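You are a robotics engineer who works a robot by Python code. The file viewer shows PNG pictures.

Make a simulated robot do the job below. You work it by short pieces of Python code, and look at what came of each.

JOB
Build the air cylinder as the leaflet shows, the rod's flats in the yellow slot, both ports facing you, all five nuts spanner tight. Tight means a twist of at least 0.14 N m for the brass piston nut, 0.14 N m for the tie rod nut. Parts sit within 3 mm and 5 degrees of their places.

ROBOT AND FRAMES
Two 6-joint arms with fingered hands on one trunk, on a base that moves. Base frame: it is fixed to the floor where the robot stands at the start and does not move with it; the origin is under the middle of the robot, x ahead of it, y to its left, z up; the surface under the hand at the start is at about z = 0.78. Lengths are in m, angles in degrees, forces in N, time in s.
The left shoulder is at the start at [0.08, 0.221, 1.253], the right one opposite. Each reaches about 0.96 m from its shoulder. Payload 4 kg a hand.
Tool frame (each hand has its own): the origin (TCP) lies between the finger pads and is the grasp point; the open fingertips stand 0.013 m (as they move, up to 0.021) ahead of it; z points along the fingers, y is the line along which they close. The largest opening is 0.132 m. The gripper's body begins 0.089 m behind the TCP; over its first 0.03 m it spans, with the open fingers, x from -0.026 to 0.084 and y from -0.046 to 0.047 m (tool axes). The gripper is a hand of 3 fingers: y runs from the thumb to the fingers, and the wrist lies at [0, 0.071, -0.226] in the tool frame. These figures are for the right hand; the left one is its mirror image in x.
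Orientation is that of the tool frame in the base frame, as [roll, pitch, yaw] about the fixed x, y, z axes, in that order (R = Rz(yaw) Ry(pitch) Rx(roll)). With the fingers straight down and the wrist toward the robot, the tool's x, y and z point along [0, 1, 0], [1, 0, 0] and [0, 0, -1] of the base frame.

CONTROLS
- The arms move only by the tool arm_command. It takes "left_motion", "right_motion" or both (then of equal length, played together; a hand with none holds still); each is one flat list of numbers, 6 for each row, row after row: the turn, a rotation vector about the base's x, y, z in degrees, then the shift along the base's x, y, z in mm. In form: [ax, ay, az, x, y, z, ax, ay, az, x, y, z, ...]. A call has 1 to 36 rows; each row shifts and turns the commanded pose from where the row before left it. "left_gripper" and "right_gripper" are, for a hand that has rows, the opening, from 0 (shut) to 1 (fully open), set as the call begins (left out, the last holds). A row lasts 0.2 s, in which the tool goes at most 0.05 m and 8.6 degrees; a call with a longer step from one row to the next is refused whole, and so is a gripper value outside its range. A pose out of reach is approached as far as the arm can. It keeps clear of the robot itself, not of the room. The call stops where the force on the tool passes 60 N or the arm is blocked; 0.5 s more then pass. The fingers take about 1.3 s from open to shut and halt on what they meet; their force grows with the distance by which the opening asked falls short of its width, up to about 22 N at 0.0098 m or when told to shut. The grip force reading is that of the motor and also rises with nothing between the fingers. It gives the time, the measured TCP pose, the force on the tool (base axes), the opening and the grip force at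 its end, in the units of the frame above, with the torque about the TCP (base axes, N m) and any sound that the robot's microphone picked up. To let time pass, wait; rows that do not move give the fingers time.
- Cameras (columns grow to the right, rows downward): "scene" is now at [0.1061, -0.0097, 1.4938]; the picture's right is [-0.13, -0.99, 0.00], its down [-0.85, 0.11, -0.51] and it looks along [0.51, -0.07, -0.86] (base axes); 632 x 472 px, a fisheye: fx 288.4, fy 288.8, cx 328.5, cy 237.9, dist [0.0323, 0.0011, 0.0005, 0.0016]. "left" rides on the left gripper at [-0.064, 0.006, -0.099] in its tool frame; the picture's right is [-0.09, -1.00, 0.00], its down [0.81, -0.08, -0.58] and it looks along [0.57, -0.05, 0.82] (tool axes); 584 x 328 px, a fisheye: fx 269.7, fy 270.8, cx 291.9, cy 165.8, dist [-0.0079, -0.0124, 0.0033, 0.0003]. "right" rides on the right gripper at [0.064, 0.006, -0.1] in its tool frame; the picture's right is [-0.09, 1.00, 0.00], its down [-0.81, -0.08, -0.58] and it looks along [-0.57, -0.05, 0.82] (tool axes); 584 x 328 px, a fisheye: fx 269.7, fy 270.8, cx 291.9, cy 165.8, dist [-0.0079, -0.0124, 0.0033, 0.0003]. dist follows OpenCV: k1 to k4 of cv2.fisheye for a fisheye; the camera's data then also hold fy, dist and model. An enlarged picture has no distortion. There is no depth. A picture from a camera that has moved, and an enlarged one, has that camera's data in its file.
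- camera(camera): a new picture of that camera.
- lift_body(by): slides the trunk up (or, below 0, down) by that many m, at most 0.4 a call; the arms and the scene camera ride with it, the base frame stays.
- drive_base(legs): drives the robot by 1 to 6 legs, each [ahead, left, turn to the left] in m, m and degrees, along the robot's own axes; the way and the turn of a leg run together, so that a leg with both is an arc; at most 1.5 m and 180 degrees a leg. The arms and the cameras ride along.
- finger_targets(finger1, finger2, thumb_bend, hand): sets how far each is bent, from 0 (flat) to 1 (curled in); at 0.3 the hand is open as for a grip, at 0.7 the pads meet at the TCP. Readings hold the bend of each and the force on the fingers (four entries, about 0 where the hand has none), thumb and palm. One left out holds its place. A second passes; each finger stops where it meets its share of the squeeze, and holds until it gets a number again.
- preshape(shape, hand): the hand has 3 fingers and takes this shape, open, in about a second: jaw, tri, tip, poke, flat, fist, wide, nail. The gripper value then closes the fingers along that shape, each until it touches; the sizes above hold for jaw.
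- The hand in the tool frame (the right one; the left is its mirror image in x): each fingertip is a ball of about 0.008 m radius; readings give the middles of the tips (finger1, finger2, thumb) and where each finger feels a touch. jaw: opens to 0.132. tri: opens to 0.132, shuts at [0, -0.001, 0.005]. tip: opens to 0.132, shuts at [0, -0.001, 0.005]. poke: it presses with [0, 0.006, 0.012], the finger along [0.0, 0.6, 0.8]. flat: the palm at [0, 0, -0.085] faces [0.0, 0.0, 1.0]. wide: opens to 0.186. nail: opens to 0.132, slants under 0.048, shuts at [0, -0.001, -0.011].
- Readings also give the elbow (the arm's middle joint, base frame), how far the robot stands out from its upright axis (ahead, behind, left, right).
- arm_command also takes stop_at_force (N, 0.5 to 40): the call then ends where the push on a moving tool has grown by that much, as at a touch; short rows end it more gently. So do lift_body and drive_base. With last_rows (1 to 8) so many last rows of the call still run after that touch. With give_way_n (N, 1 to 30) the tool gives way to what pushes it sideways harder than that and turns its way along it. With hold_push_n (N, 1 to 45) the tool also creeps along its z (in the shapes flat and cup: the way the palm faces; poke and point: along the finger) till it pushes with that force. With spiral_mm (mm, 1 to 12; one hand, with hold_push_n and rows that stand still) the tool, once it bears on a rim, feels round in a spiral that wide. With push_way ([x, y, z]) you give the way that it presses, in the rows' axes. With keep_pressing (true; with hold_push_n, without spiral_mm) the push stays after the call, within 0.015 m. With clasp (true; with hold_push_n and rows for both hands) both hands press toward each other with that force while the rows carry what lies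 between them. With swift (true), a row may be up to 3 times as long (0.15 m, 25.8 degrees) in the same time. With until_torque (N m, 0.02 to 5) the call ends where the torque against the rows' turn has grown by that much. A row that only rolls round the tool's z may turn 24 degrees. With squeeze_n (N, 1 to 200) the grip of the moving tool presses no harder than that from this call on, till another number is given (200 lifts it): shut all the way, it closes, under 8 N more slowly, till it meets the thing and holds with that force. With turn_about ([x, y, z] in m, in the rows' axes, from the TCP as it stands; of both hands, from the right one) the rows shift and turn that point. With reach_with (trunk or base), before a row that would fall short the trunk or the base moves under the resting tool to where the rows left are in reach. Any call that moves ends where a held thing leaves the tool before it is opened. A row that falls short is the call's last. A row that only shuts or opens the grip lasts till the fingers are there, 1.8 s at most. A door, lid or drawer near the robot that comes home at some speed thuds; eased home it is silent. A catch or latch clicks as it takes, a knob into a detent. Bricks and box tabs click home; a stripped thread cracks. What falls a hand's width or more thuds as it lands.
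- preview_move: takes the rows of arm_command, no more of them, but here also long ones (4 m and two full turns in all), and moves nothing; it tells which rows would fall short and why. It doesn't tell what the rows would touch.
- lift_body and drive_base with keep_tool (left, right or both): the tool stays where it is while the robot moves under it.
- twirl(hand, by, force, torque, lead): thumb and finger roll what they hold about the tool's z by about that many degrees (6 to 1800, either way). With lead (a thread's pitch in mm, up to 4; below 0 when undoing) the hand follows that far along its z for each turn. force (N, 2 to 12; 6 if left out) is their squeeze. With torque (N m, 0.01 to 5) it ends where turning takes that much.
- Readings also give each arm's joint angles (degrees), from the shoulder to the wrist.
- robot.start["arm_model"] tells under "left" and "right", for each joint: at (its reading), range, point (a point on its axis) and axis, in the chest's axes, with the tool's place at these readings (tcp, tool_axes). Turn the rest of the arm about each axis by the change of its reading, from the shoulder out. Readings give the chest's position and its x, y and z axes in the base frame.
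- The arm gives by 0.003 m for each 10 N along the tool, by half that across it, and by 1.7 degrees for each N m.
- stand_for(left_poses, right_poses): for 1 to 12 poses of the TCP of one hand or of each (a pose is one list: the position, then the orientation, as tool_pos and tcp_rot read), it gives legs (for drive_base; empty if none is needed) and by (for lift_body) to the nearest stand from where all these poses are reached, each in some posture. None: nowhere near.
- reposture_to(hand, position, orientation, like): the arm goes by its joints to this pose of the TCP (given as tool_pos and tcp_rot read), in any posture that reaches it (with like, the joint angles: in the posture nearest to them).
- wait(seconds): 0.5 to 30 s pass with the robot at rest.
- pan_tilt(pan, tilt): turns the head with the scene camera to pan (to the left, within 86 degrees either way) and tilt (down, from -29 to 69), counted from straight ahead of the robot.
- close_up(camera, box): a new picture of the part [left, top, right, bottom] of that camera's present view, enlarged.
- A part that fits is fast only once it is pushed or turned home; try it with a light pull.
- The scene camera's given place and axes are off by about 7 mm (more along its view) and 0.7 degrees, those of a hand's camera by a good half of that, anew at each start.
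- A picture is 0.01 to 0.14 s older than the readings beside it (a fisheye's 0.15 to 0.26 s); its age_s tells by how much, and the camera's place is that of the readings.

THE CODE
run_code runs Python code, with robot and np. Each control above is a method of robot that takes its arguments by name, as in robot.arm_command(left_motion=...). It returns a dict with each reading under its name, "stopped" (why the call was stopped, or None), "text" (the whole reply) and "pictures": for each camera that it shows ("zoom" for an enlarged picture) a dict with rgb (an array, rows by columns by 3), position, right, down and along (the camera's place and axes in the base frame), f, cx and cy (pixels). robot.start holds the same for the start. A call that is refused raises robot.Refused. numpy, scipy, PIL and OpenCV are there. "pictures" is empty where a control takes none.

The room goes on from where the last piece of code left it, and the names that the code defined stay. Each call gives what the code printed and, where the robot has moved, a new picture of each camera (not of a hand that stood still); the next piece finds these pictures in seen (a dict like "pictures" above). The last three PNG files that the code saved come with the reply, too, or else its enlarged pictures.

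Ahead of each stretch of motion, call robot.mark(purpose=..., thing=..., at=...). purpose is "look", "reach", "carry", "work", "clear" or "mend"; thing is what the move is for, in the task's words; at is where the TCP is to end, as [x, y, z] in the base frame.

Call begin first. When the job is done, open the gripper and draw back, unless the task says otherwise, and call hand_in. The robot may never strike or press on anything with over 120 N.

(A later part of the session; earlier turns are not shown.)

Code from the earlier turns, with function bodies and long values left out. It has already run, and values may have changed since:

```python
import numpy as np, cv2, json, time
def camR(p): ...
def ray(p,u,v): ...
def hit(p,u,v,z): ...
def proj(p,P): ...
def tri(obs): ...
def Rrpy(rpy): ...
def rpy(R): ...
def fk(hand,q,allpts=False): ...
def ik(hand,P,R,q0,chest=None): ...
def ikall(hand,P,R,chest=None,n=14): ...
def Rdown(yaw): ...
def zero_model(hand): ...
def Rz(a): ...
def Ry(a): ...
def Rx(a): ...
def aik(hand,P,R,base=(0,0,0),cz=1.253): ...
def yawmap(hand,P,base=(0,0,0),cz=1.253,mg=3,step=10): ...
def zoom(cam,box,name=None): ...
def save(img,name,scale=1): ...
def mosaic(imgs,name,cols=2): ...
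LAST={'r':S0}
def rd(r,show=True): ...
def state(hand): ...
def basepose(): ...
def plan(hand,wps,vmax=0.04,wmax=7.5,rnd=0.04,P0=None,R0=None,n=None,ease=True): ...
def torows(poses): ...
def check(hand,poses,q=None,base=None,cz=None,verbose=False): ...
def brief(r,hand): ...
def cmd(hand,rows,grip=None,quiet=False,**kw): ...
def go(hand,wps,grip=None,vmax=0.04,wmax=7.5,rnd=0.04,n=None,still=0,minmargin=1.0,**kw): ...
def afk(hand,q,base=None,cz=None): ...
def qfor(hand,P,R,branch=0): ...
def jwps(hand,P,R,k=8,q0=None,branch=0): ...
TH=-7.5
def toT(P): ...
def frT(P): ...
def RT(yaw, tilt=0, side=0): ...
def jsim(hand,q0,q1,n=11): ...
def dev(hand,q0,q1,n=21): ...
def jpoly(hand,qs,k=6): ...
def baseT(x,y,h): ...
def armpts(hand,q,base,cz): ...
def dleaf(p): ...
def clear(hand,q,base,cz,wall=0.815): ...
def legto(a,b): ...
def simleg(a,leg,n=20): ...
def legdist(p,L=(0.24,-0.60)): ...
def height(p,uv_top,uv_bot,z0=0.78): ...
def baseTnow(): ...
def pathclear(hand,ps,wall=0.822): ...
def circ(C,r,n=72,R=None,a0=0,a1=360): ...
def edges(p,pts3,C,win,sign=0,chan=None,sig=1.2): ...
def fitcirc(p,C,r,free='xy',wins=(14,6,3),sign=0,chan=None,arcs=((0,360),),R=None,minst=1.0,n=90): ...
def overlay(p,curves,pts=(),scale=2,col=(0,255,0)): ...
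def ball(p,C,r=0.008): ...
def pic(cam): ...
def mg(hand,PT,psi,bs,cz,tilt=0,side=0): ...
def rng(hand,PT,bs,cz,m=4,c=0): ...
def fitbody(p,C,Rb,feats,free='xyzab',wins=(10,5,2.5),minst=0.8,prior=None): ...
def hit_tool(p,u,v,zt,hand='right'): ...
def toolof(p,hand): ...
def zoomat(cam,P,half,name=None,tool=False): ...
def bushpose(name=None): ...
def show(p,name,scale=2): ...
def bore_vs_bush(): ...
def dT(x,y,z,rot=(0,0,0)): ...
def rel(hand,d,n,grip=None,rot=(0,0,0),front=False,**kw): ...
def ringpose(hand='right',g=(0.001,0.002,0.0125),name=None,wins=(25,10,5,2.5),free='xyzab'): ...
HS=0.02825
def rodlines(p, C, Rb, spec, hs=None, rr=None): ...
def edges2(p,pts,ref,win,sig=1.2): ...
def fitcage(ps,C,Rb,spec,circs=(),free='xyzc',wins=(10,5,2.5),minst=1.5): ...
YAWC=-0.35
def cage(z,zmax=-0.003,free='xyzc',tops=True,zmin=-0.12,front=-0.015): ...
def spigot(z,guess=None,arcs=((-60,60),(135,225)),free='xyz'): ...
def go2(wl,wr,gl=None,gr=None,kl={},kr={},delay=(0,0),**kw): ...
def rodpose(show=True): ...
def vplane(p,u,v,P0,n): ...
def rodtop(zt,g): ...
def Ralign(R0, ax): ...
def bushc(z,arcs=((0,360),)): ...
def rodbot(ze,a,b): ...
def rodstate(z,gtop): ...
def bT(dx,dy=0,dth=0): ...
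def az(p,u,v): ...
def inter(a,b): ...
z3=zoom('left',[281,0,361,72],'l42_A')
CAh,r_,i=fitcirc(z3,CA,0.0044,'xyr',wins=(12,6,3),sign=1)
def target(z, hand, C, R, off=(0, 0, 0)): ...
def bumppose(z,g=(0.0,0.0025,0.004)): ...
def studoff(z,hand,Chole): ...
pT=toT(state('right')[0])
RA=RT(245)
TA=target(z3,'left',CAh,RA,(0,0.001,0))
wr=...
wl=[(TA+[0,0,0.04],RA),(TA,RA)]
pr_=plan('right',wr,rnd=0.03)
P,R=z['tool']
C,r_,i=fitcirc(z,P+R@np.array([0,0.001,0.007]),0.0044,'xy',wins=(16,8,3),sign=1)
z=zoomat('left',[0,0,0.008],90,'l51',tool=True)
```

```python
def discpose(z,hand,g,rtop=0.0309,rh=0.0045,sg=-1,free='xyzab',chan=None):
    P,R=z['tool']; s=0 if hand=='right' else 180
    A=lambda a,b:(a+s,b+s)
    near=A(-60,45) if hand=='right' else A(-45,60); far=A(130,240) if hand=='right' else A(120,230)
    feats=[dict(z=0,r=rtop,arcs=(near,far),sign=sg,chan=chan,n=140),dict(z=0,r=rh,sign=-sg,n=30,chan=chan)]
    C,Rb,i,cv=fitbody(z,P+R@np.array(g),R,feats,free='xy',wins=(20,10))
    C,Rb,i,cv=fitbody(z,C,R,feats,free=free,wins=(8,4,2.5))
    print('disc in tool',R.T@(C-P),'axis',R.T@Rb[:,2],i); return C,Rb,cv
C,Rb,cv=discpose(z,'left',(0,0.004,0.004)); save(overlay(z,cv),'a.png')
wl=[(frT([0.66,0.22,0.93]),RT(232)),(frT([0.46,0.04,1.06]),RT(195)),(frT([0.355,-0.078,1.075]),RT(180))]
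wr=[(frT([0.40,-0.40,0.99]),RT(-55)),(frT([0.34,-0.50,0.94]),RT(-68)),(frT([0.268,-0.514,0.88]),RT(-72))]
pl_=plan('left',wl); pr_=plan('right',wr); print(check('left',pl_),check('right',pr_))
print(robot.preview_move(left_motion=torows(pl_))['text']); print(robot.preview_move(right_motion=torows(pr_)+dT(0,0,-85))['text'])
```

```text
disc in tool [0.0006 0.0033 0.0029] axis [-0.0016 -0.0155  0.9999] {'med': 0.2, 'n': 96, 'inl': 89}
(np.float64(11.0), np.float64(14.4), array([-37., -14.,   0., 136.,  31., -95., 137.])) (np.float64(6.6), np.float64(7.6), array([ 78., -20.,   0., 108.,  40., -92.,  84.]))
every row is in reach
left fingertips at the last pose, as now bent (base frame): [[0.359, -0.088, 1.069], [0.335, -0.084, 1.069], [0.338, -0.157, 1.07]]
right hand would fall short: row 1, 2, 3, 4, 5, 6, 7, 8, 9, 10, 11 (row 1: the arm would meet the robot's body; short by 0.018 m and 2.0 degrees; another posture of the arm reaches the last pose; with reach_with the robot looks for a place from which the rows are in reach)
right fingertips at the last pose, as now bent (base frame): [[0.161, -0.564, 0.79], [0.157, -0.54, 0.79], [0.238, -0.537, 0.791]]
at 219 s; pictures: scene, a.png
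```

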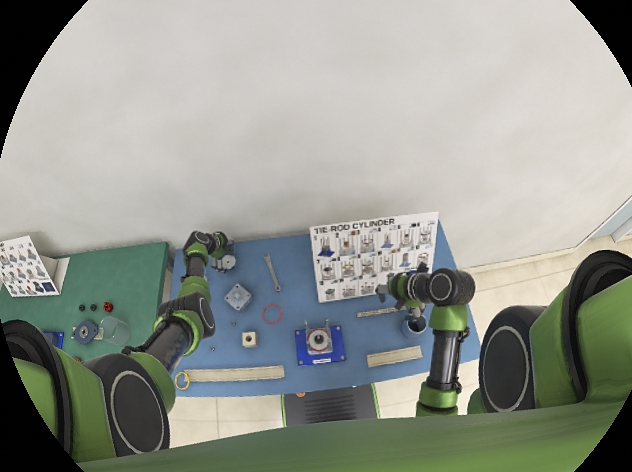

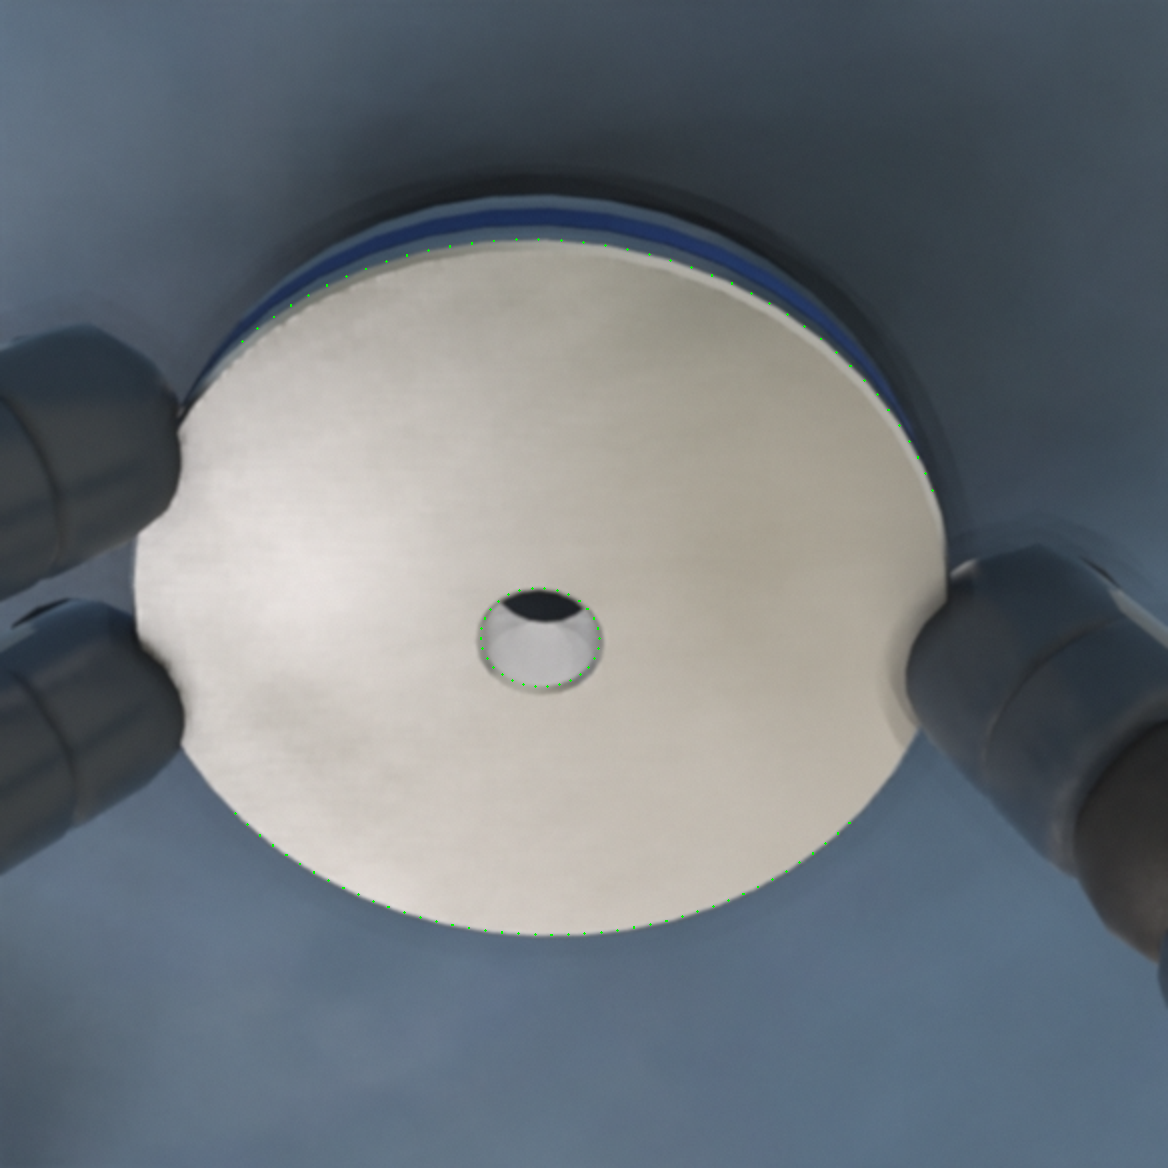

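```python
def prev(hand,wps,**k):
    p=plan(hand,wps,**k); t=robot.preview_move(**{hand+'_motion':torows(p)})['text'].split('\n')[0]
    return check(hand,p),len(p)-1,t[:170]
for psi in (-15,-25,-40,-55):
    wr=[(frT([0.43,-0.34,1.01]),RT(-42)),(frT([0.40,-0.50,0.95]),RT(-45)),(frT([0.268,-0.514,0.88]),RT(psi)),(frT([0.268,-0.514,0.797]),RT(psi))]
    print(psi,prev('right',wr))
print(LAST['r']['right_elbow'],toT(LAST['r']['right_elbow']))
```

```text
-15 ((np.float64(-4.2), np.float64(13.3), array([  71.,   -8.,    0.,   84.,   23., -109.,   35.])), 13, "right hand would fall short: row 1, 2, 3, 4, 5, 6, 7, 8, 9, 10, 11, 12, 13 (row 1: the arm would meet the robot's body; short by 0.017 m and 0.0 degrees; another posture ")
-25 ((np.float64(-0.4), np.float64(11.4), array([  73.,  -10.,    0.,   85.,   27., -105.,   43.])), 13, "right hand would fall short: row 1, 2, 3, 4, 5, 6, 7, 8, 9, 10, 11, 12, 13 (row 1: the arm would meet the robot's body; short by 0.017 m and 0.0 degrees; another posture ")
-40 ((np.float64(6.0), np.float64(8.5), array([ 75., -12.,   0.,  87.,  32., -99.,  53.])), 13, "right hand would fall short: row 1, 2, 3, 4, 5, 6, 7, 8, 9, 10, 11, 12, 13 (row 1: the arm would meet the robot's body; short by 0.017 m and 0.0 degrees; another posture ")
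-55 ((np.float64(6.6), np.float64(7.9), array([ 77., -14.,   0.,  89.,  37., -91.,  64.])), 13, "right hand would fall short: row 1, 2, 3, 4, 5, 6, 7, 8, 9, 10, 11, 12, 13 (row 1: the arm would meet the robot's body; short by 0.017 m and 0.0 degrees; another posture ")
[-0.026, -0.2611, 1.175] [ 0.0083 -0.2623  1.175 ]
at 219 s; pictures: scene
```

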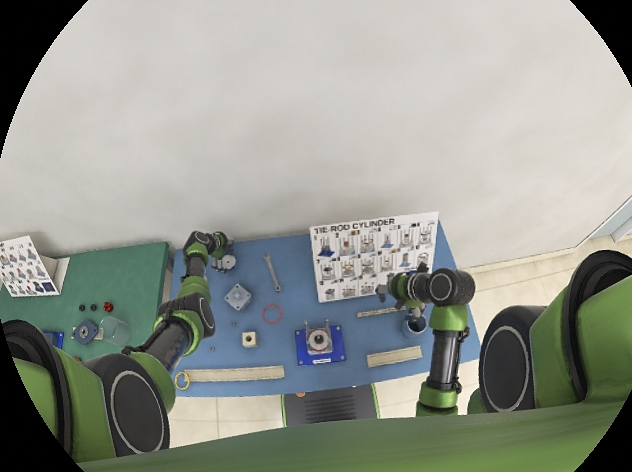

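```python
for psi in (-40,-50,-60):
  for mid in ((0.44,-0.48,0.94),(0.42,-0.52,0.92)):
    wr=[(frT([0.46,-0.30,1.01]),RT(-42)),(frT(mid),RT(-45)),(frT([0.275,-0.52,0.86]),RT(psi)),(frT([0.268,-0.514,0.797]),RT(psi))]
    print(psi,mid,prev('right',wr))
```

```text
-40 (0.44, -0.48, 0.94) ((np.float64(6.6), np.float64(8.0), array([ 75., -12.,   0.,  87.,  32., -99.,  53.])), 14, 'every row is in reach')
-40 (0.42, -0.52, 0.92) ((np.float64(6.6), np.float64(8.0), array([ 75., -12.,   0.,  87.,  32., -99.,  53.])), 14, 'every row is in reach')
-50 (0.44, -0.48, 0.94) ((np.float64(6.6), np.float64(7.1), array([ 76., -13.,   0.,  88.,  35., -94.,  60.])), 14, 'every row is in reach')
-50 (0.42, -0.52, 0.92) ((np.float64(6.6), np.float64(7.4), array([ 76., -13.,   0.,  88.,  35., -94.,  60.])), 14, 'every row is in reach')
-60 (0.44, -0.48, 0.94) ((np.float64(6.6), np.float64(7.2), array([ 77., -15.,   0.,  89.,  38., -89.,  67.])), 14, 'every row is in reach')
-60 (0.42, -0.52, 0.92) ((np.float64(6.6), np.float64(7.4), array([ 77., -15.,   0.,  89.,  38., -89.,  67.])), 14, 'every row is in reach')
at 219 s; pictures: scene
```

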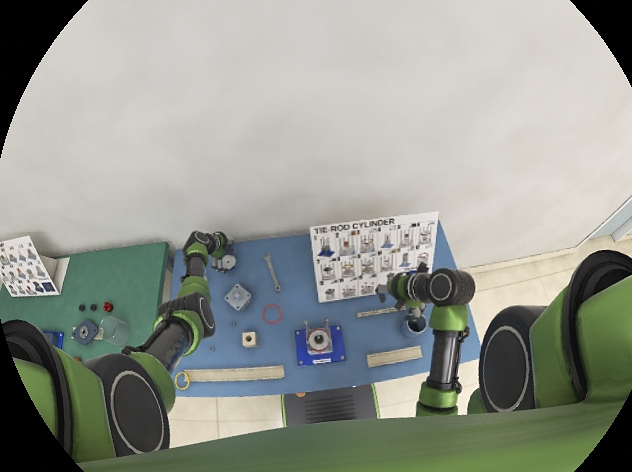

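```python
wr=[(frT([0.46,-0.30,1.01]),RT(-42)),(frT([0.42,-0.53,0.95]),RT(-52)),(frT([0.268,-0.518,0.89]),RT(-60))]
print(prev('right',wr))
wl=[(frT([0.66,0.22,0.93]),RT(232)),(frT([0.46,0.04,1.07]),RT(195)),(frT([0.3555,-0.0785,1.07]),RT(180))]
r=go2(wl,wr)
z=zoomat('left',[0,0,0.04],105,'l52',tool=True)
zs=zoomat('left',frT([0.355,-0.0755,0.94]),40,'l53')
zm=zoomat('right',frT([0.265,-0.516,0.785]),60,'r50',tool=True)
```

```text
((np.float64(6.6), np.float64(7.5), array([  77.,  -18.,    0.,  108.,   39., -101.,   77.])), 13, 'every row is in reach')
t 223.4 stopped: None | left pos [0.3429, -0.1238, 1.0683] rot [-179.8, -0.3, 172.9] F [0.4, -0.4, -0.9] M [-0.02, -0.02, 0.01] open 0.0546 grip 12.0 ff [5.7, 6.0, 0.0, 0.0, 11.5, 0.0] q [-36.2, -14.4, 0.0, 135.6, 31.5, -94.0, 136.5]
   > left_touch: [[-0.0095, 0.032, 0.0045], [0.0101, 0.0328, 0.0052], [-0.0002, -0.0271, 0.0048]]
   > left joints allow a turn about the tool's z of: [30.0, -30.0]
   > right joints allow a turn about the tool's z of: [80.0, -20.0]
   > stops so far: 1
t 223.4 stopped: None | right pos [0.1972, -0.5507, 0.8894] rot [179.8, -0.1, -67.3] F [0.1, -0.9, -0.3] M [0.04, 0.05, 0.03] open 0.0644 grip 0.0 ff [0.0, 0.0, 0.0, 0.0, 0.0, 0.1] q [78.0, -17.9, 0.0, 107.8, 38.4, -101.5, 75.9]
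   > left_touch: [[-0.0095, 0.032, 0.0045], [0.0101, 0.0328, 0.0052], [-0.0002, -0.0271, 0.0048]]
   > left joints allow a turn about the tool's z of: [30.0, -30.0]
   > right joints allow a turn about the tool's z of: [80.0, -20.0]
   > stops so far: 1
Traceback (most recent call last):
  File "code138", line 7, in <module>
    zm=zoomat('right',frT([0.265,-0.516,0.785]),60,'r50',tool=True)
  File "code70", line 12, in zoomat
    if hu<1 or hv<1: raise RuntimeError('out of view %s %s'%(u,v))
                     ^^^^^^^^^^^^^^^^^^^^^^^^^^^^^^^^^^^^^^^^^^^^^
RuntimeError: out of view 129.84564392791265 0.017657072818082042
at 223 s; pictures: scene, right, left, 466_zoom.png, 467_zoom.png
```

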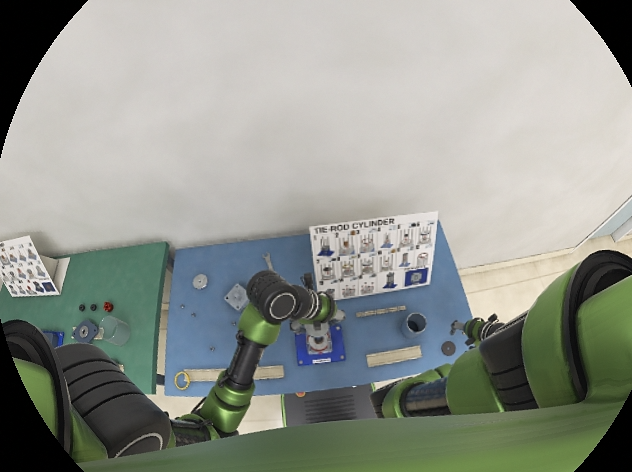

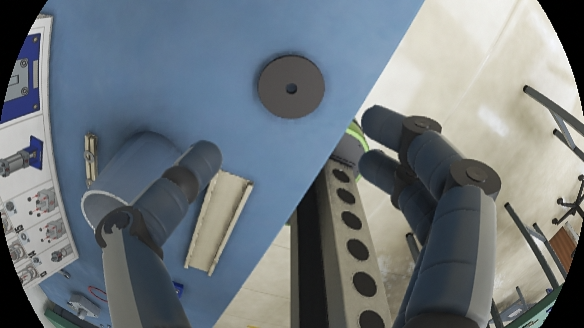

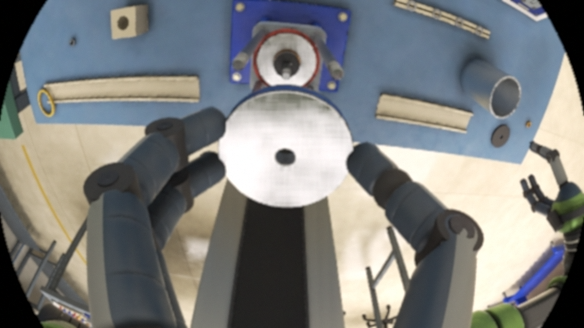

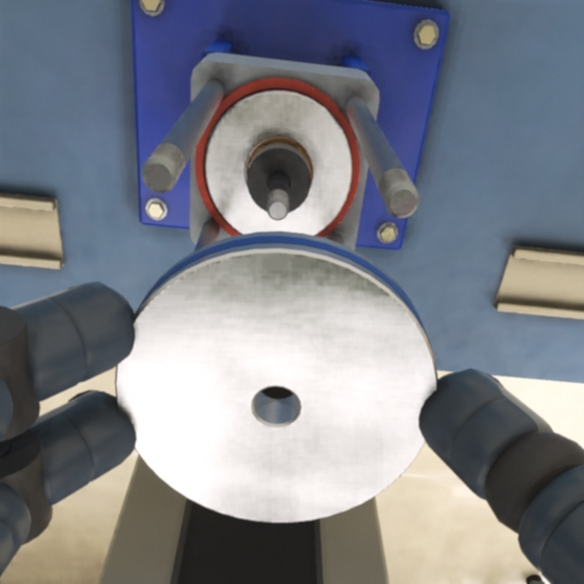

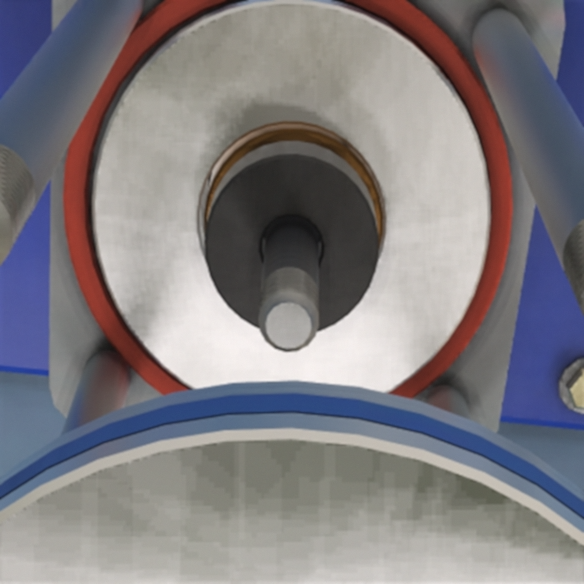

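```python
C,Rb,cv=discpose(z,'left',(0.0006,0.0033,0.003)); print('disc',toT(C),toT(Rb[:,2]))
Cs,cvs=spigot(zs,arcs=((-60,60),(70,120),(240,290)))
Ct,rt,i=fitcirc(zs,hit(zs,288,326,Cs[2]+0.053),0.0031,'xyr',wins=(6,3)); print('stud',toT(Ct),rt,i)
def cage2(z,zmin=-0.11,zmax=-0.004,tops=True,free='xy',g=None):
    spec=[(1,1,zmin,zmax,(1,-1)),(1,-1,zmin,zmax,(1,-1))]
    circs=[(HS,HS,0,0.0031,0,350),(HS,-HS,0,0.0031,0,350)] if tops else []
    Cc,Rc,i,cvc=fitcage([z],frT([0.354,-0.074,1.0185]) if g is None else g,Rz(TH+YAWC),spec,circs,free='xy',wins=(16,10,6))
    Cc,Rc,i,cvc=fitcage([z],Cc,Rc,spec,circs,free=free,wins=(6,3,2)); print('cage',toT(Cc),i)
    return Cc,Rc,cvc
Cc,Rc,cvc=cage2(z,free='xyz')
print(toT(z['tool'][0]),toT(state('left')[0]))
print(type(cvc),len(cvc))
```

```text
disc in tool [0.0006 0.003  0.0032] axis [ 0.0043 -0.0151  0.9999] {'med': 0.26, 'n': 104, 'inl': 97}
disc [ 0.3536 -0.0764  1.0665] [-0.0075 -0.0186 -0.9998]
spigot [ 0.3543 -0.0745  0.8896] {'med': 0.53, 'n': 79, 'inl': 51}
stud [ 0.3537 -0.0748  0.9426] 0.0031498512765657243 {'rms': 0.53, 'n': 83, 'inl': 61}
cage [ 0.3533 -0.0745  1.0204] {'med': 0.42, 'n': 111, 'inl': 91, 'rr': 0.004}
[ 0.3543 -0.0794  1.0697] [ 0.3561 -0.078   1.0683]
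<class 'list'> 6
at 223 s; pictures: none, as the robot has not moved
```

```python
P,R=state('left'); Pg=P+frT([0.0001,0.0018,0]); Pg[2]=0.960
r=go('left',[(Pg+[0,0,0.075],RT(180)),(Pg,RT(180))],vmax=0.025,rnd=0.01)
z=zoomat('left',[0,0,0.0],125,'l54',tool=True)
C,Rb,cv=discpose(z,'left',(0.0006,0.003,0.003)); print('disc',toT(C),toT(Rb[:,2]))
Cc,Rc,cvc=cage2(z,zmin=-0.12,zmax=-0.02,tops=False)
save(overlay(z,cv+cvc),'a.png')
```

```text
t 225.1 stopped: None | left pos [0.3429, -0.1228, 0.961] rot [-180.0, 0.0, 172.3] F [-0.2, 0.1, -0.6] M [-0.01, -0.01, -0.01] open 0.0543 grip 12.1 ff [5.8, 6.1, 0.0, 0.1, 11.5, 0.0] q [-36.3, -19.3, 0.0, 120.8, 32.3, -77.2, 125.5]
   > left_touch: [[-0.009, 0.0324, 0.0045], [0.0101, 0.0323, 0.0045], [-0.0005, -0.0279, 0.0037]]
   > left joints allow a turn about the tool's z of: [50.0, -30.0]
   > stops so far: 1
disc in tool [0.0006 0.0026 0.0031] axis [ 0.0034 -0.0081  1.    ] {'med': 0.2, 'n': 105, 'inl': 88}
disc [ 0.3536 -0.0756  0.9585] [ 0.0016 -0.0119 -0.9999]
cage [ 0.3532 -0.0745  1.0185] {'med': 0.5, 'n': 52, 'inl': 44, 'rr': 0.004}
at 225 s; pictures: scene, left, a.png
```

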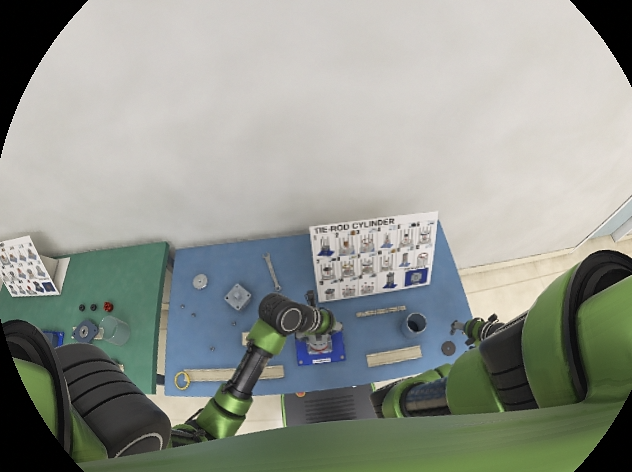

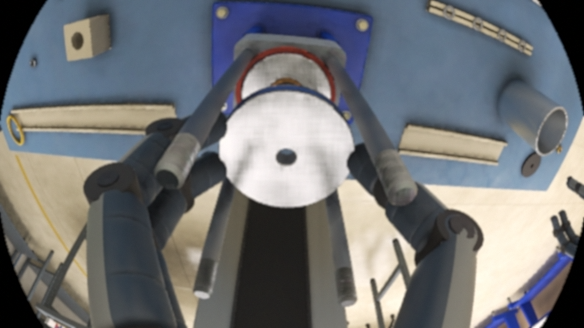

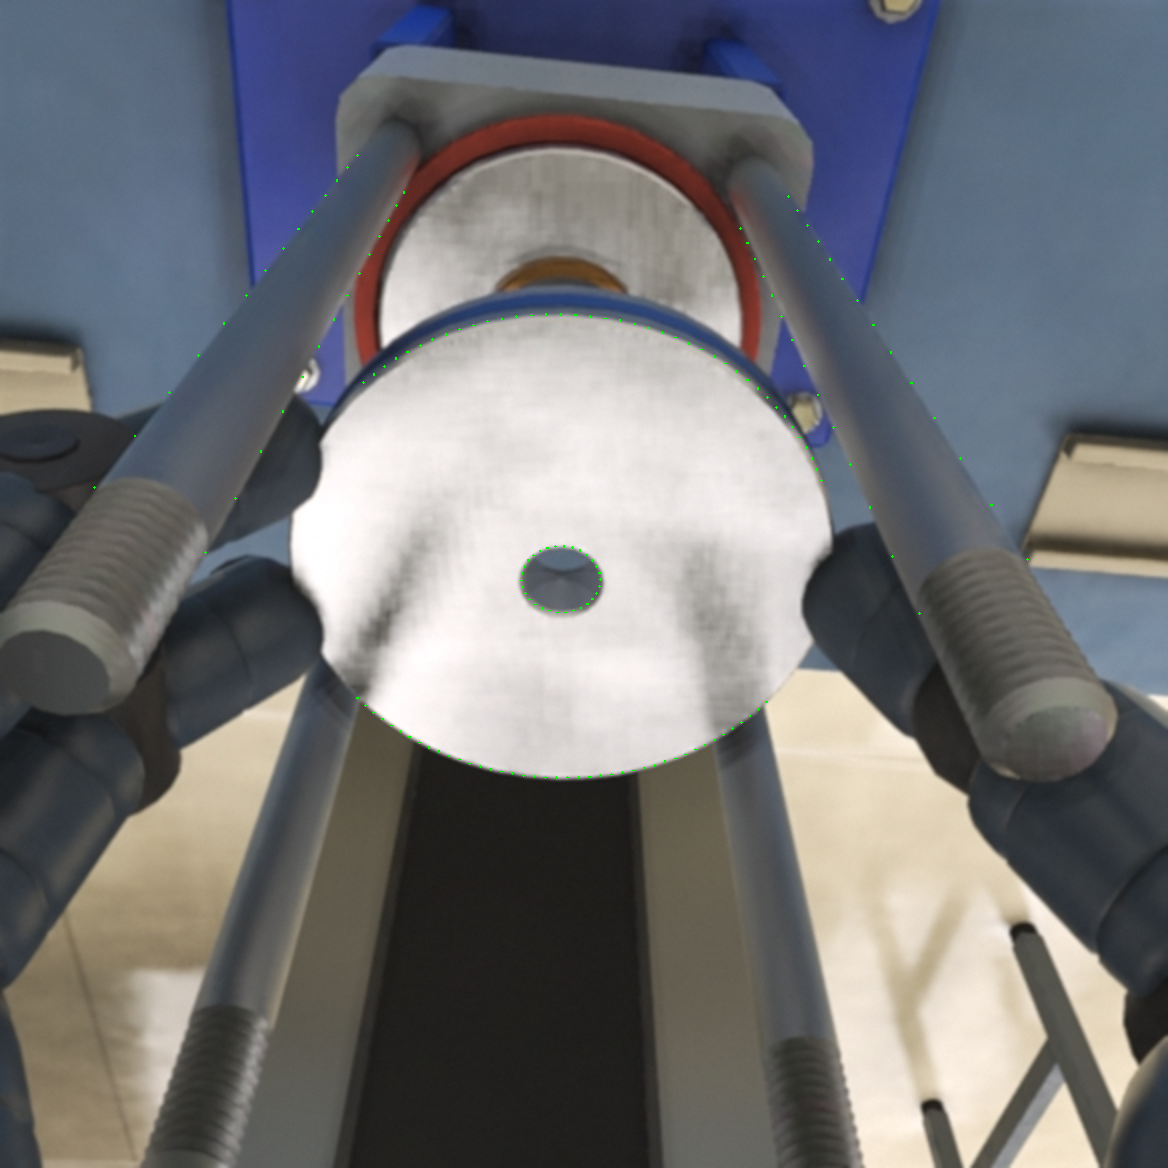

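```python
rows=dT(0,0.9,-3)+dT(0,0,-2)*4+dT(0,0,-5)*6+dT(0,0,-3)
r=cmd('left',rows,stop_at_force=4)
```

```text
t 228.0 stopped: None | left pos [0.3425, -0.1214, 0.9185] rot [-179.8, 0.1, 172.3] F [-0.1, -1.3, -0.2] M [0.0, -0.06, 0.0] open 0.0543 grip 12.2 ff [5.8, 6.0, 0.1, 0.1, 11.5, 0.1] q [-36.0, -19.8, 0.0, 113.7, 33.5, -71.0, 121.1]
   > left_touch: [[-0.0087, 0.032, 0.0043], [0.0096, 0.0317, 0.0045], [-0.0003, -0.029, 0.0046]]
   > left joints allow a turn about the tool's z of: [60.0, -30.0]
   > stops so far: 1
at 228 s; pictures: scene, left
```

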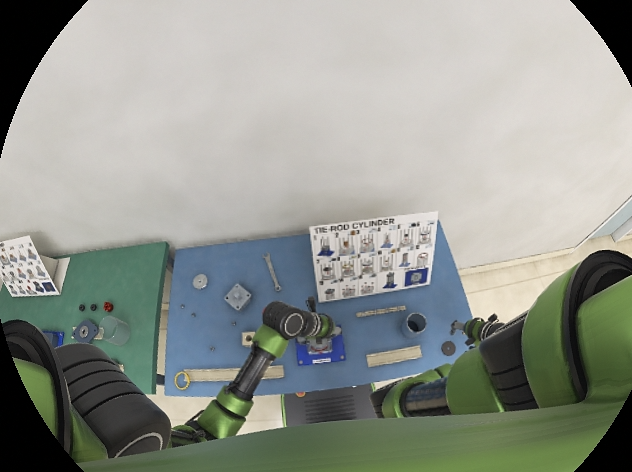

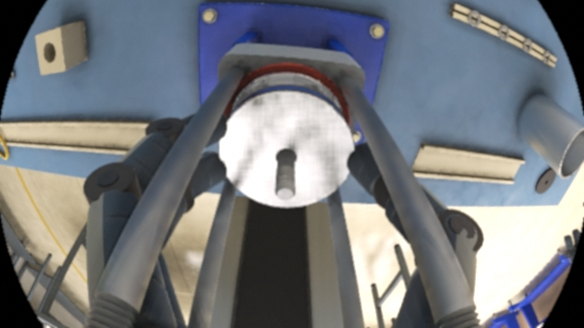

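```python
r=cmd('left',dT(0,0,-2)*2,stop_at_force=3)
robot.mark(purpose='clear',thing='first piston half',at=[float(x) for x in frT([0.355,-0.077,1.08])])
r=cmd('left',[0.0]*6*2,grip=0.55,squeeze_n=200)
z=zoomat('left',[0,0,0.0],80,'l55',tool=True)
zm=zoomat('right',frT([0.265,-0.516,0.785]),50,'r50')
Cm,r_,i=fitcirc(zm,frT([0.265,-0.516,0.7855]),0.0265,'xyr',wins=(30,12,4),sign=1); print(toT(Cm),r_,i)
Cmh,r_,i=fitcirc(zm,Cm,0.0046,'xyr',wins=(10,5,3)); print(toT(Cmh),r_,i)
```

```text
t 229.1 stopped: stopped in row 2 (left hand): the force on the tool changed by as much as was asked; the commanded pose now lies on the row's line, as far along as the tool got | left pos [0.3439, -0.1219, 0.9159] rot [-179.9, 0.2, 172.3] F [0.2, 0.2, 0.1] M [-0.01, -0.04, 0.01] open 0.0547 grip 12.1 ff [6.0, 6.4, 0.0, 0.1, 12.0, 0.3] q [-36.2, -19.7, 0.0, 113.6, 33.5, -70.8, 121.1]
   > left_touch: [[-0.009, 0.0314, 0.0052], [0.0102, 0.0317, 0.0051], [-0.0003, -0.0271, 0.0044]]
   > left joints allow a turn about the tool's z of: [70.0, -30.0]
   > stops so far: 1
   > stopped in row 2 (left hand): the force on the tool changed by as much as was asked; the commanded pose now lies on the row's line, as far along as the tool got
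t 230.5 stopped: None | left pos [0.3438, -0.1219, 0.9162] rot [-179.8, 0.2, 172.3] F [0.0, -0.2, -0.1] M [-0.01, -0.01, -0.01] open 0.0726 grip 0.2 ff [0.0, 0.1, 0.0, 0.0, 0.0, 0.1] q [-36.1, -19.7, 0.0, 113.6, 33.5, -70.8, 121.1]
   > left_mean force: [-0.1, -0.01, -0.06]
   > right_mean force: [-0.04, 0.08, -0.09]
   > left joints allow a turn about the tool's z of: [70.0, -30.0]
   > stops so far: 1
[ 0.2647 -0.514   0.7855] 0.027172358565647915 {'rms': 0.82, 'n': 79, 'inl': 44}
[ 0.2639 -0.5139  0.7855] 0.0045854213710583925 {'rms': 0.62, 'n': 88, 'inl': 62}
at 231 s; pictures: scene, left, 479_zoom.png, 481_zoom.png
```

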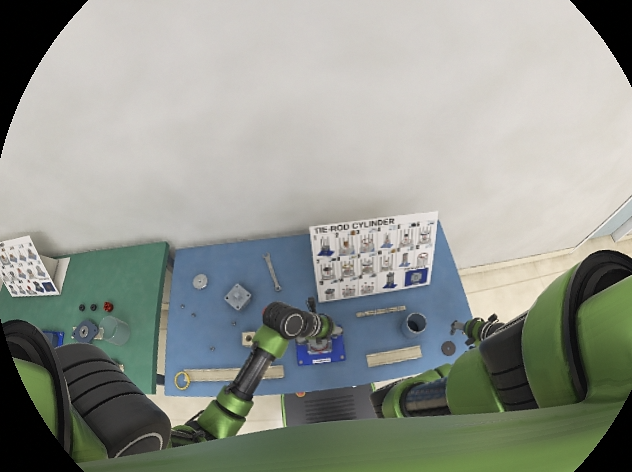

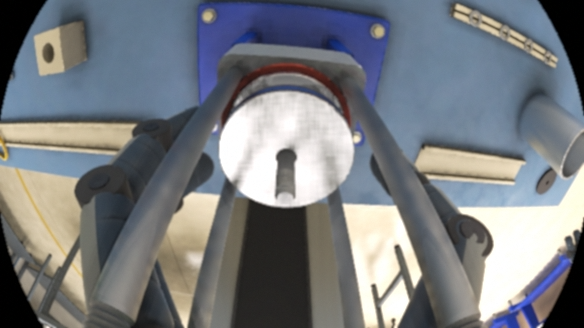

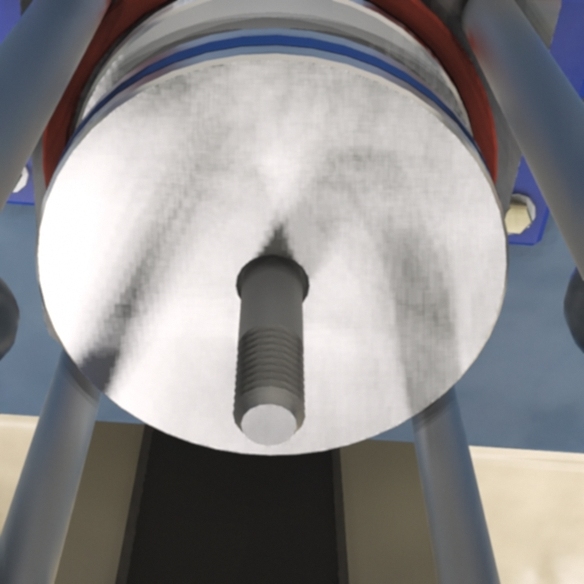

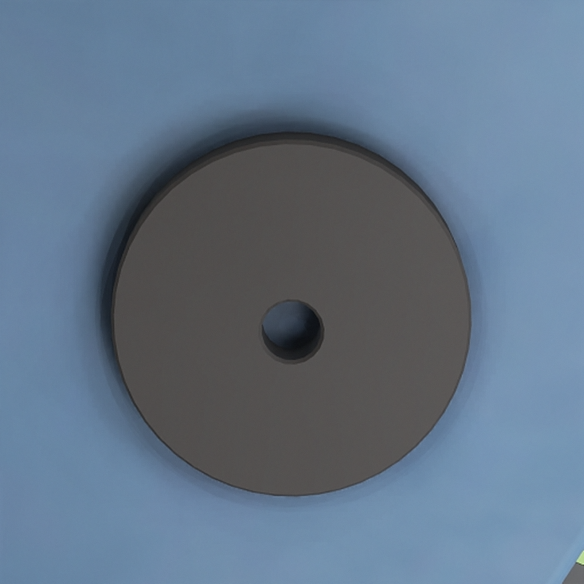

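```python
Rm_=RT(-60); Tm=target(zm,'right',Cmh,Rm_,(0,0.001,0)); Tm[2]=0.7972; print(toT(Tm))
pT=toT(state('left')[0])
wl=[(frT([pT[0],pT[1],1.085]),RT(180)),(frT([0.46,0.12,1.05]),RT(215)),(frT([0.41,0.35,0.96]),RT(232)),(frT([0.256,0.41,0.90]),RT(245))]
wr=[(Tm+[0,0,0.03],Rm_),(Tm,Rm_)]
print(prev('left',wl,rnd=0.03)); print(prev('right',wr))
print([np.round(toT(p),3).tolist() for p,_ in plan('left',wl,rnd=0.03)][3:9])
for psi in (215,230,245,270,300): print(psi,prev('left',wl+[(frT([0.252,0.411,0.80]),RT(psi))]))
zy=zoomat('scene',frT([0.252,0.411,0.79]),16,'s56')
```

```text
[ 0.2668 -0.5165  0.7972]
((np.float64(9.4), np.float64(7.8), array([  81.,  -12.,    0.,  105.,   39., -102.,   79.])), 22, 'every row is in reach')
((np.float64(14.2), np.float64(6.3), array([ 77., -15.,   0.,  89.,  38., -89.,  67.])), 4, 'every row is in reach')
[[0.357, -0.076, 1.011], [0.357, -0.076, 1.05], [0.364, -0.062, 1.08], [0.382, -0.028, 1.076], [0.399, 0.005, 1.071], [0.417, 0.038, 1.065]]
215 ((np.float64(9.5), np.float64(8.6), array([  79.,   -4.,    0.,   80.,   29., -104.,   46.])), 25, 'every row is in reach')
230 ((np.float64(9.4), np.float64(8.9), array([ 81.,  -7.,   0.,  82.,  34., -97.,  57.])), 24, 'every row is in reach')
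245 ((np.float64(9.4), np.float64(7.9), array([ 82.,  -9.,   0.,  85.,  38., -90.,  68.])), 24, 'every row is in reach')
270 ((np.float64(9.5), np.float64(8.6), array([ 82., -14.,   0.,  89.,  42., -74.,  86.])), 24, 'every row is in reach')
300 ((np.float64(9.5), np.float64(8.1), array([ 79., -18.,   0.,  93.,  38., -52., 113.])), 28, 'every row is in reach')
at 231 s; pictures: scene, 491_zoom.png
```

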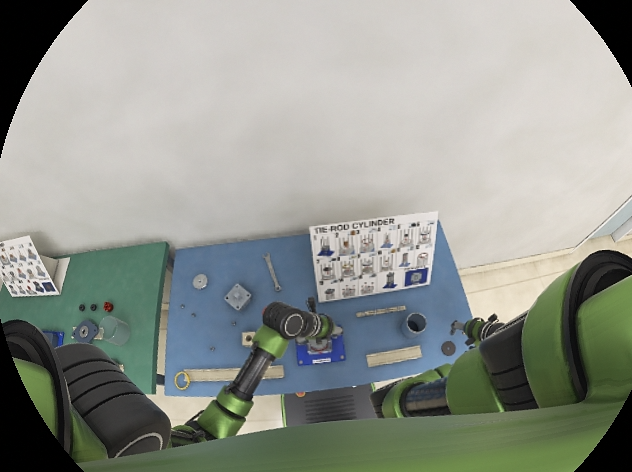

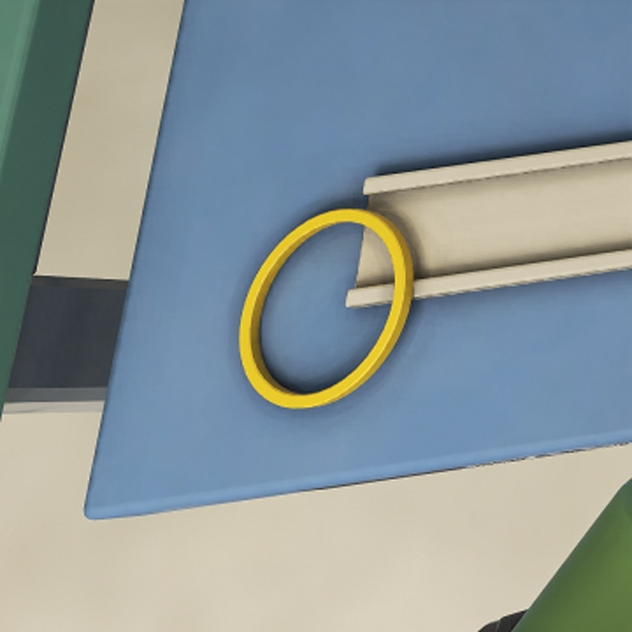

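```python
robot.mark(purpose='reach',thing='black magnet (right hand); left hand on to the yellow ring',at=[float(x) for x in Tm])
r=go2(wl,wr,gl=0.58,kl=dict(rnd=0.03),kr=dict(vmax=0.015,rnd=0.01))
z=zoomat('right',[0,0,0.012],90,'r57',tool=True); P,R=z['tool']
C,r_,i=fitcirc(z,P+R@np.array([0,0.001,0.0115]),0.0046,'xy',wins=(16,8,3)); print(R.T@(C-P),i)
zy=zoomat('left',frT([0.252,0.411,0.79]),60,'l57')
```

```text
t 235.6 stopped: None | left pos [0.3064, 0.3735, 0.898] rot [179.7, 0.1, -122.4] F [0.0, 1.2, -0.3] M [-0.02, -0.01, 0.0] open 0.0759 grip 0.0 ff [0.1, 0.0, 0.1, 0.0, 0.0, 0.0] q [82.2, -12.7, 0.0, 105.1, 39.0, -102.7, 78.3]
   > left joints allow a turn about the tool's z of: [20.0, -80.0]
   > right joints allow a turn about the tool's z of: [80.0, -220.0]
   > stops so far: 1
t 235.6 stopped: None | right pos [0.1982, -0.545, 0.7971] rot [179.8, -0.1, -67.3] F [-0.8, -0.5, 0.3] M [0.01, -0.02, -0.02] open 0.0644 grip 0.2 ff [0.1, 0.0, 0.0, 0.1, 0.0, 0.1] q [77.9, -15.0, 0.0, 89.5, 37.6, -89.2, 66.5]
   > left joints allow a turn about the tool's z of: [20.0, -80.0]
   > right joints allow a turn about the tool's z of: [80.0, -220.0]
   > stops so far: 1
[0.0003 0.0015 0.0115] {'rms': 0.98, 'n': 90, 'inl': 47}
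at 236 s; pictures: scene, right, left, 495_zoom.png, 497_zoom.png
```

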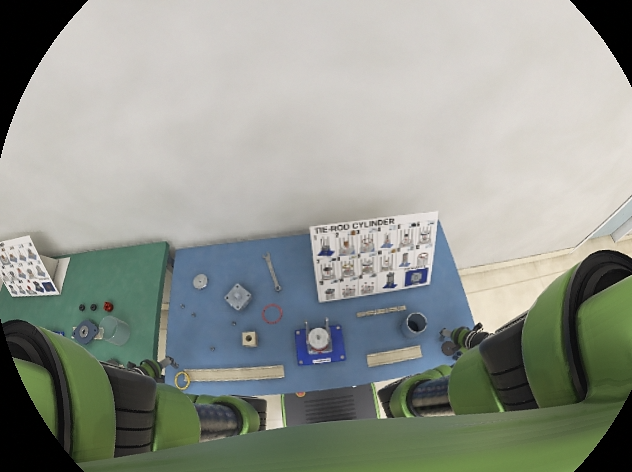

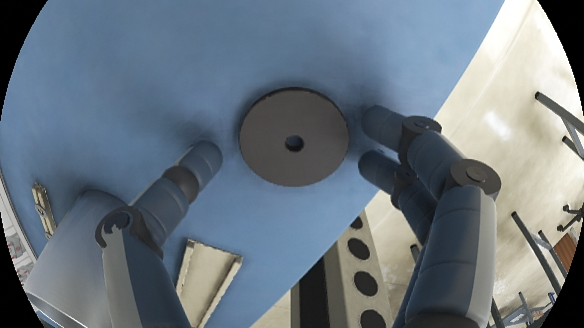

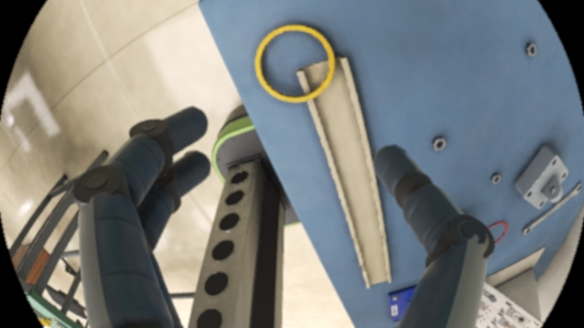

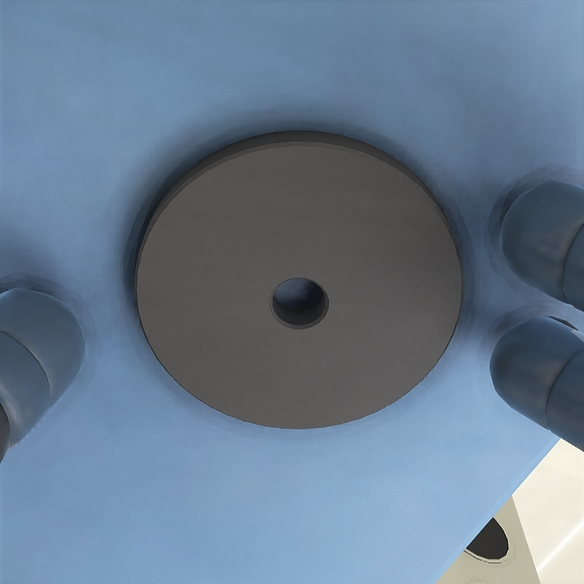

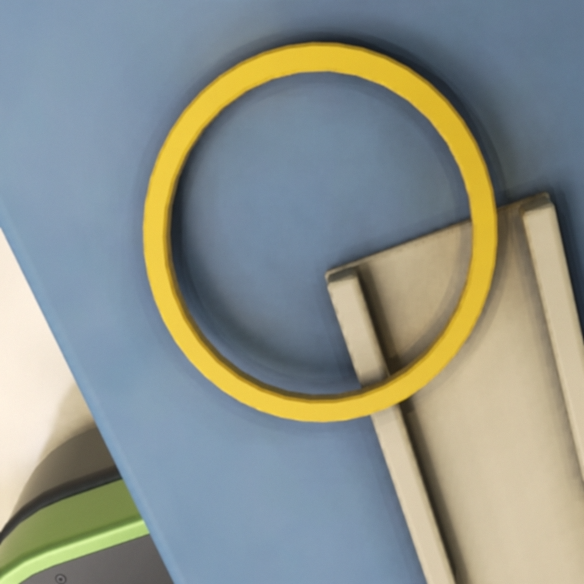

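```python
r=cmd('right',dT(0,0,-2)+[0.0]*6*3,hold_push_n=6)
r=cmd('right',[0.0]*6*4,grip=0,squeeze_n=10,hold_push_n=6)
robot.mark(purpose='carry',thing='black magnet onto the rod stud',at=[float(x) for x in frT([0.354,-0.072,0.935])])
r=cmd('right',dT(0,0,1)*4+dT(0,0,2)*2+dT(0,0,5))
z=zoomat('right',[0,0,0.012],80,'r58',tool=True)
```

```text
t 236.7 stopped: None | right pos [0.1983, -0.5457, 0.7937] rot [179.8, -0.2, -67.2] F [0.9, 0.0, 7.0] M [-0.07, 0.16, 0.05] open 0.0643 grip 0.1 ff [3.3, 2.8, 0.0, 0.1, 1.1, 0.1] q [77.8, -14.8, 0.0, 88.8, 37.6, -88.7, 66.1]
   > left_mean force: [0.11, 0.22, 0.07]
   > right_mean force: [-0.09, -0.17, 6.49]
   > right_touch: [[0.011, 0.0413, 0.0138], [-0.0114, 0.0397, 0.0143], [-0.0009, -0.046, 0.0143]]
   > right joints allow a turn about the tool's z of: [90.0, -220.0]
   > stops so far: 1
t 238.1 stopped: None | right pos [0.1986, -0.546, 0.7938] rot [179.9, -0.2, -67.2] F [-0.6, 0.6, 6.0] M [0.07, -0.01, -0.01] open 0.0461 grip 4.9 ff [2.4, 2.7, 0.0, 0.0, 5.6, 0.0] q [77.8, -14.7, 0.0, 88.8, 37.6, -88.8, 66.1]
   > left_mean force: [-0.04, 0.07, 0.09]
   > right_mean force: [-0.58, 0.04, 6.4]
   > right_touch: [[0.0097, 0.0267, 0.0102], [-0.0108, 0.0262, 0.0109], [-0.0002, -0.0302, 0.0113]]
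   > right joints allow a turn about the tool's z of: [90.0, -220.0]
   > stops so far: 1
t 240.3 stopped: None | right pos [0.198, -0.5464, 0.8062] rot [179.8, 0.0, -67.2] F [-0.3, 0.0, -1.2] M [0.0, 0.03, -0.02] open 0.036 grip 10.4 ff [3.7, 3.7, 0.1, 0.1, 7.4, 0.1] q [77.9, -15.4, 0.0, 91.4, 37.6, -90.3, 67.3]
   > right_touch: [[0.0066, 0.0254, 0.0138], [-0.0072, 0.0254, 0.0131], [-0.0005, -0.0271, 0.0132]]
   > right joints allow a turn about the tool's z of: [80.0, -60.0]
   > stops so far: 1
at 240 s; pictures: scene, right, 503_zoom.png
```

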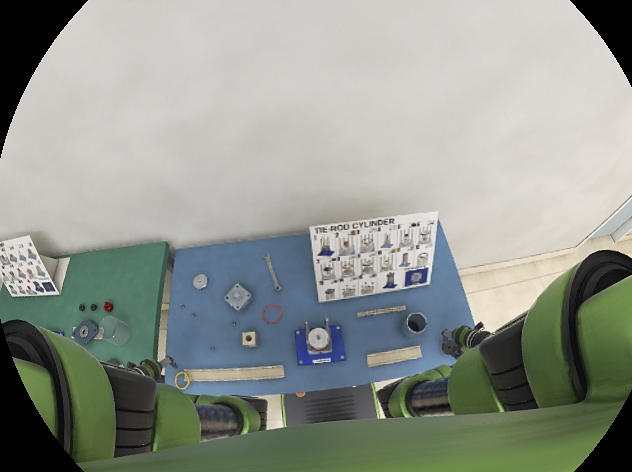

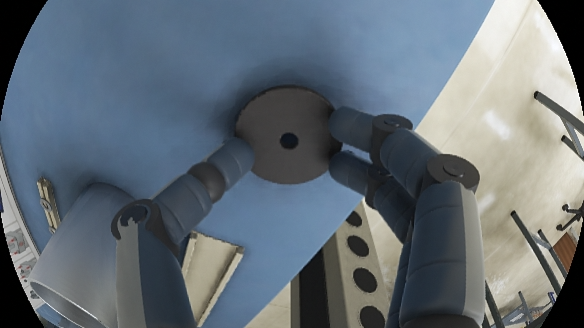

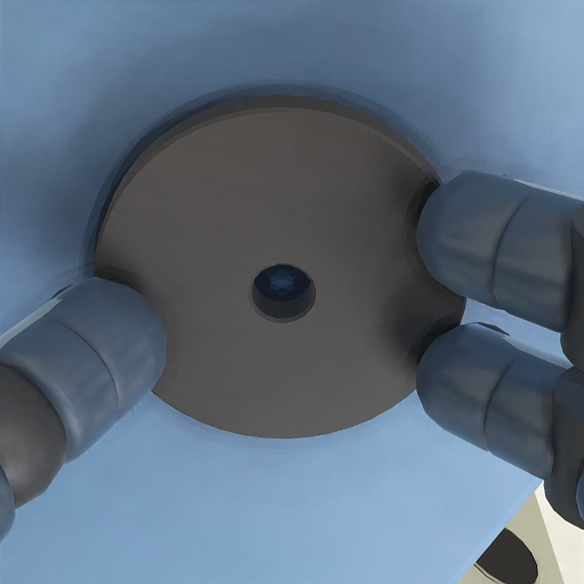

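```python
C,Rb,cv=discpose(z,'right',(0.0,-0.001,0.0135),rtop=0.0265,rh=0.0047,sg=0)
wr=[(frT([0.275,-0.52,0.87]),RT(-60)),(frT([0.42,-0.52,0.96]),RT(-52)),(frT([0.45,-0.29,1.05]),RT(-32)),(frT([0.3535,-0.0735,1.07]),RT(0))]
print(prev('right',wr,vmax=0.03,wmax=6))
r=go('right',wr,vmax=0.03,wmax=6)
z=zoomat('right',[0,0,0.045],95,'r59',tool=True)
zs=zoomat('right',frT([0.354,-0.073,0.94]),40,'r60')
C,Rb,cv=discpose(z,'right',(0.0,-0.001,0.0135),rtop=0.0265,rh=0.0047,sg=0); print('disc',toT(C),toT(Rb[:,2]))
Cc,Rc,cvc=cage2(z,free='xyz')
save(overlay(z,cv+cvc),'a.png'); save(zs,'b.png')
```

```text
disc in tool [ 0.0011 -0.001   0.0129] axis [-0.0106 -0.026   0.9996] {'med': 0.35, 'n': 101, 'inl': 76}
((np.float64(9.9), np.float64(6.4), array([-37., -14.,   0., 136.,  31., -94., 137.])), 25, 'every row is in reach')
t 245.8 stopped: None | right pos [0.3417, -0.1181, 1.0697] rot [-179.9, 0.1, -7.7] F [-0.5, -0.1, -1.3] M [-0.02, -0.01, 0.01] open 0.0361 grip 9.9 ff [3.9, 3.7, 0.0, 0.0, 7.3, 0.0] q [-37.0, -14.9, 0.0, 136.1, 30.9, -93.5, 137.0]
   > right_touch: [[0.0068, 0.0254, 0.0144], [-0.0069, 0.0251, 0.0138], [-0.0018, -0.0272, 0.0124]]
   > right joints allow a turn about the tool's z of: [30.0, -30.0]
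   > stops so far: 1
disc in tool [ 0.001  -0.0013  0.013 ] axis [-0.0086 -0.0098  0.9999] {'med': 0.29, 'n': 100, 'inl': 89}
disc [ 0.3527 -0.0706  1.0564] [-0.0088  0.0096 -0.9999]
cage [ 0.3567 -0.0749  1.0203] {'med': 0.51, 'n': 62, 'inl': 46, 'rr': 0.004}
at 246 s; pictures: scene, right, a.png, b.png
```

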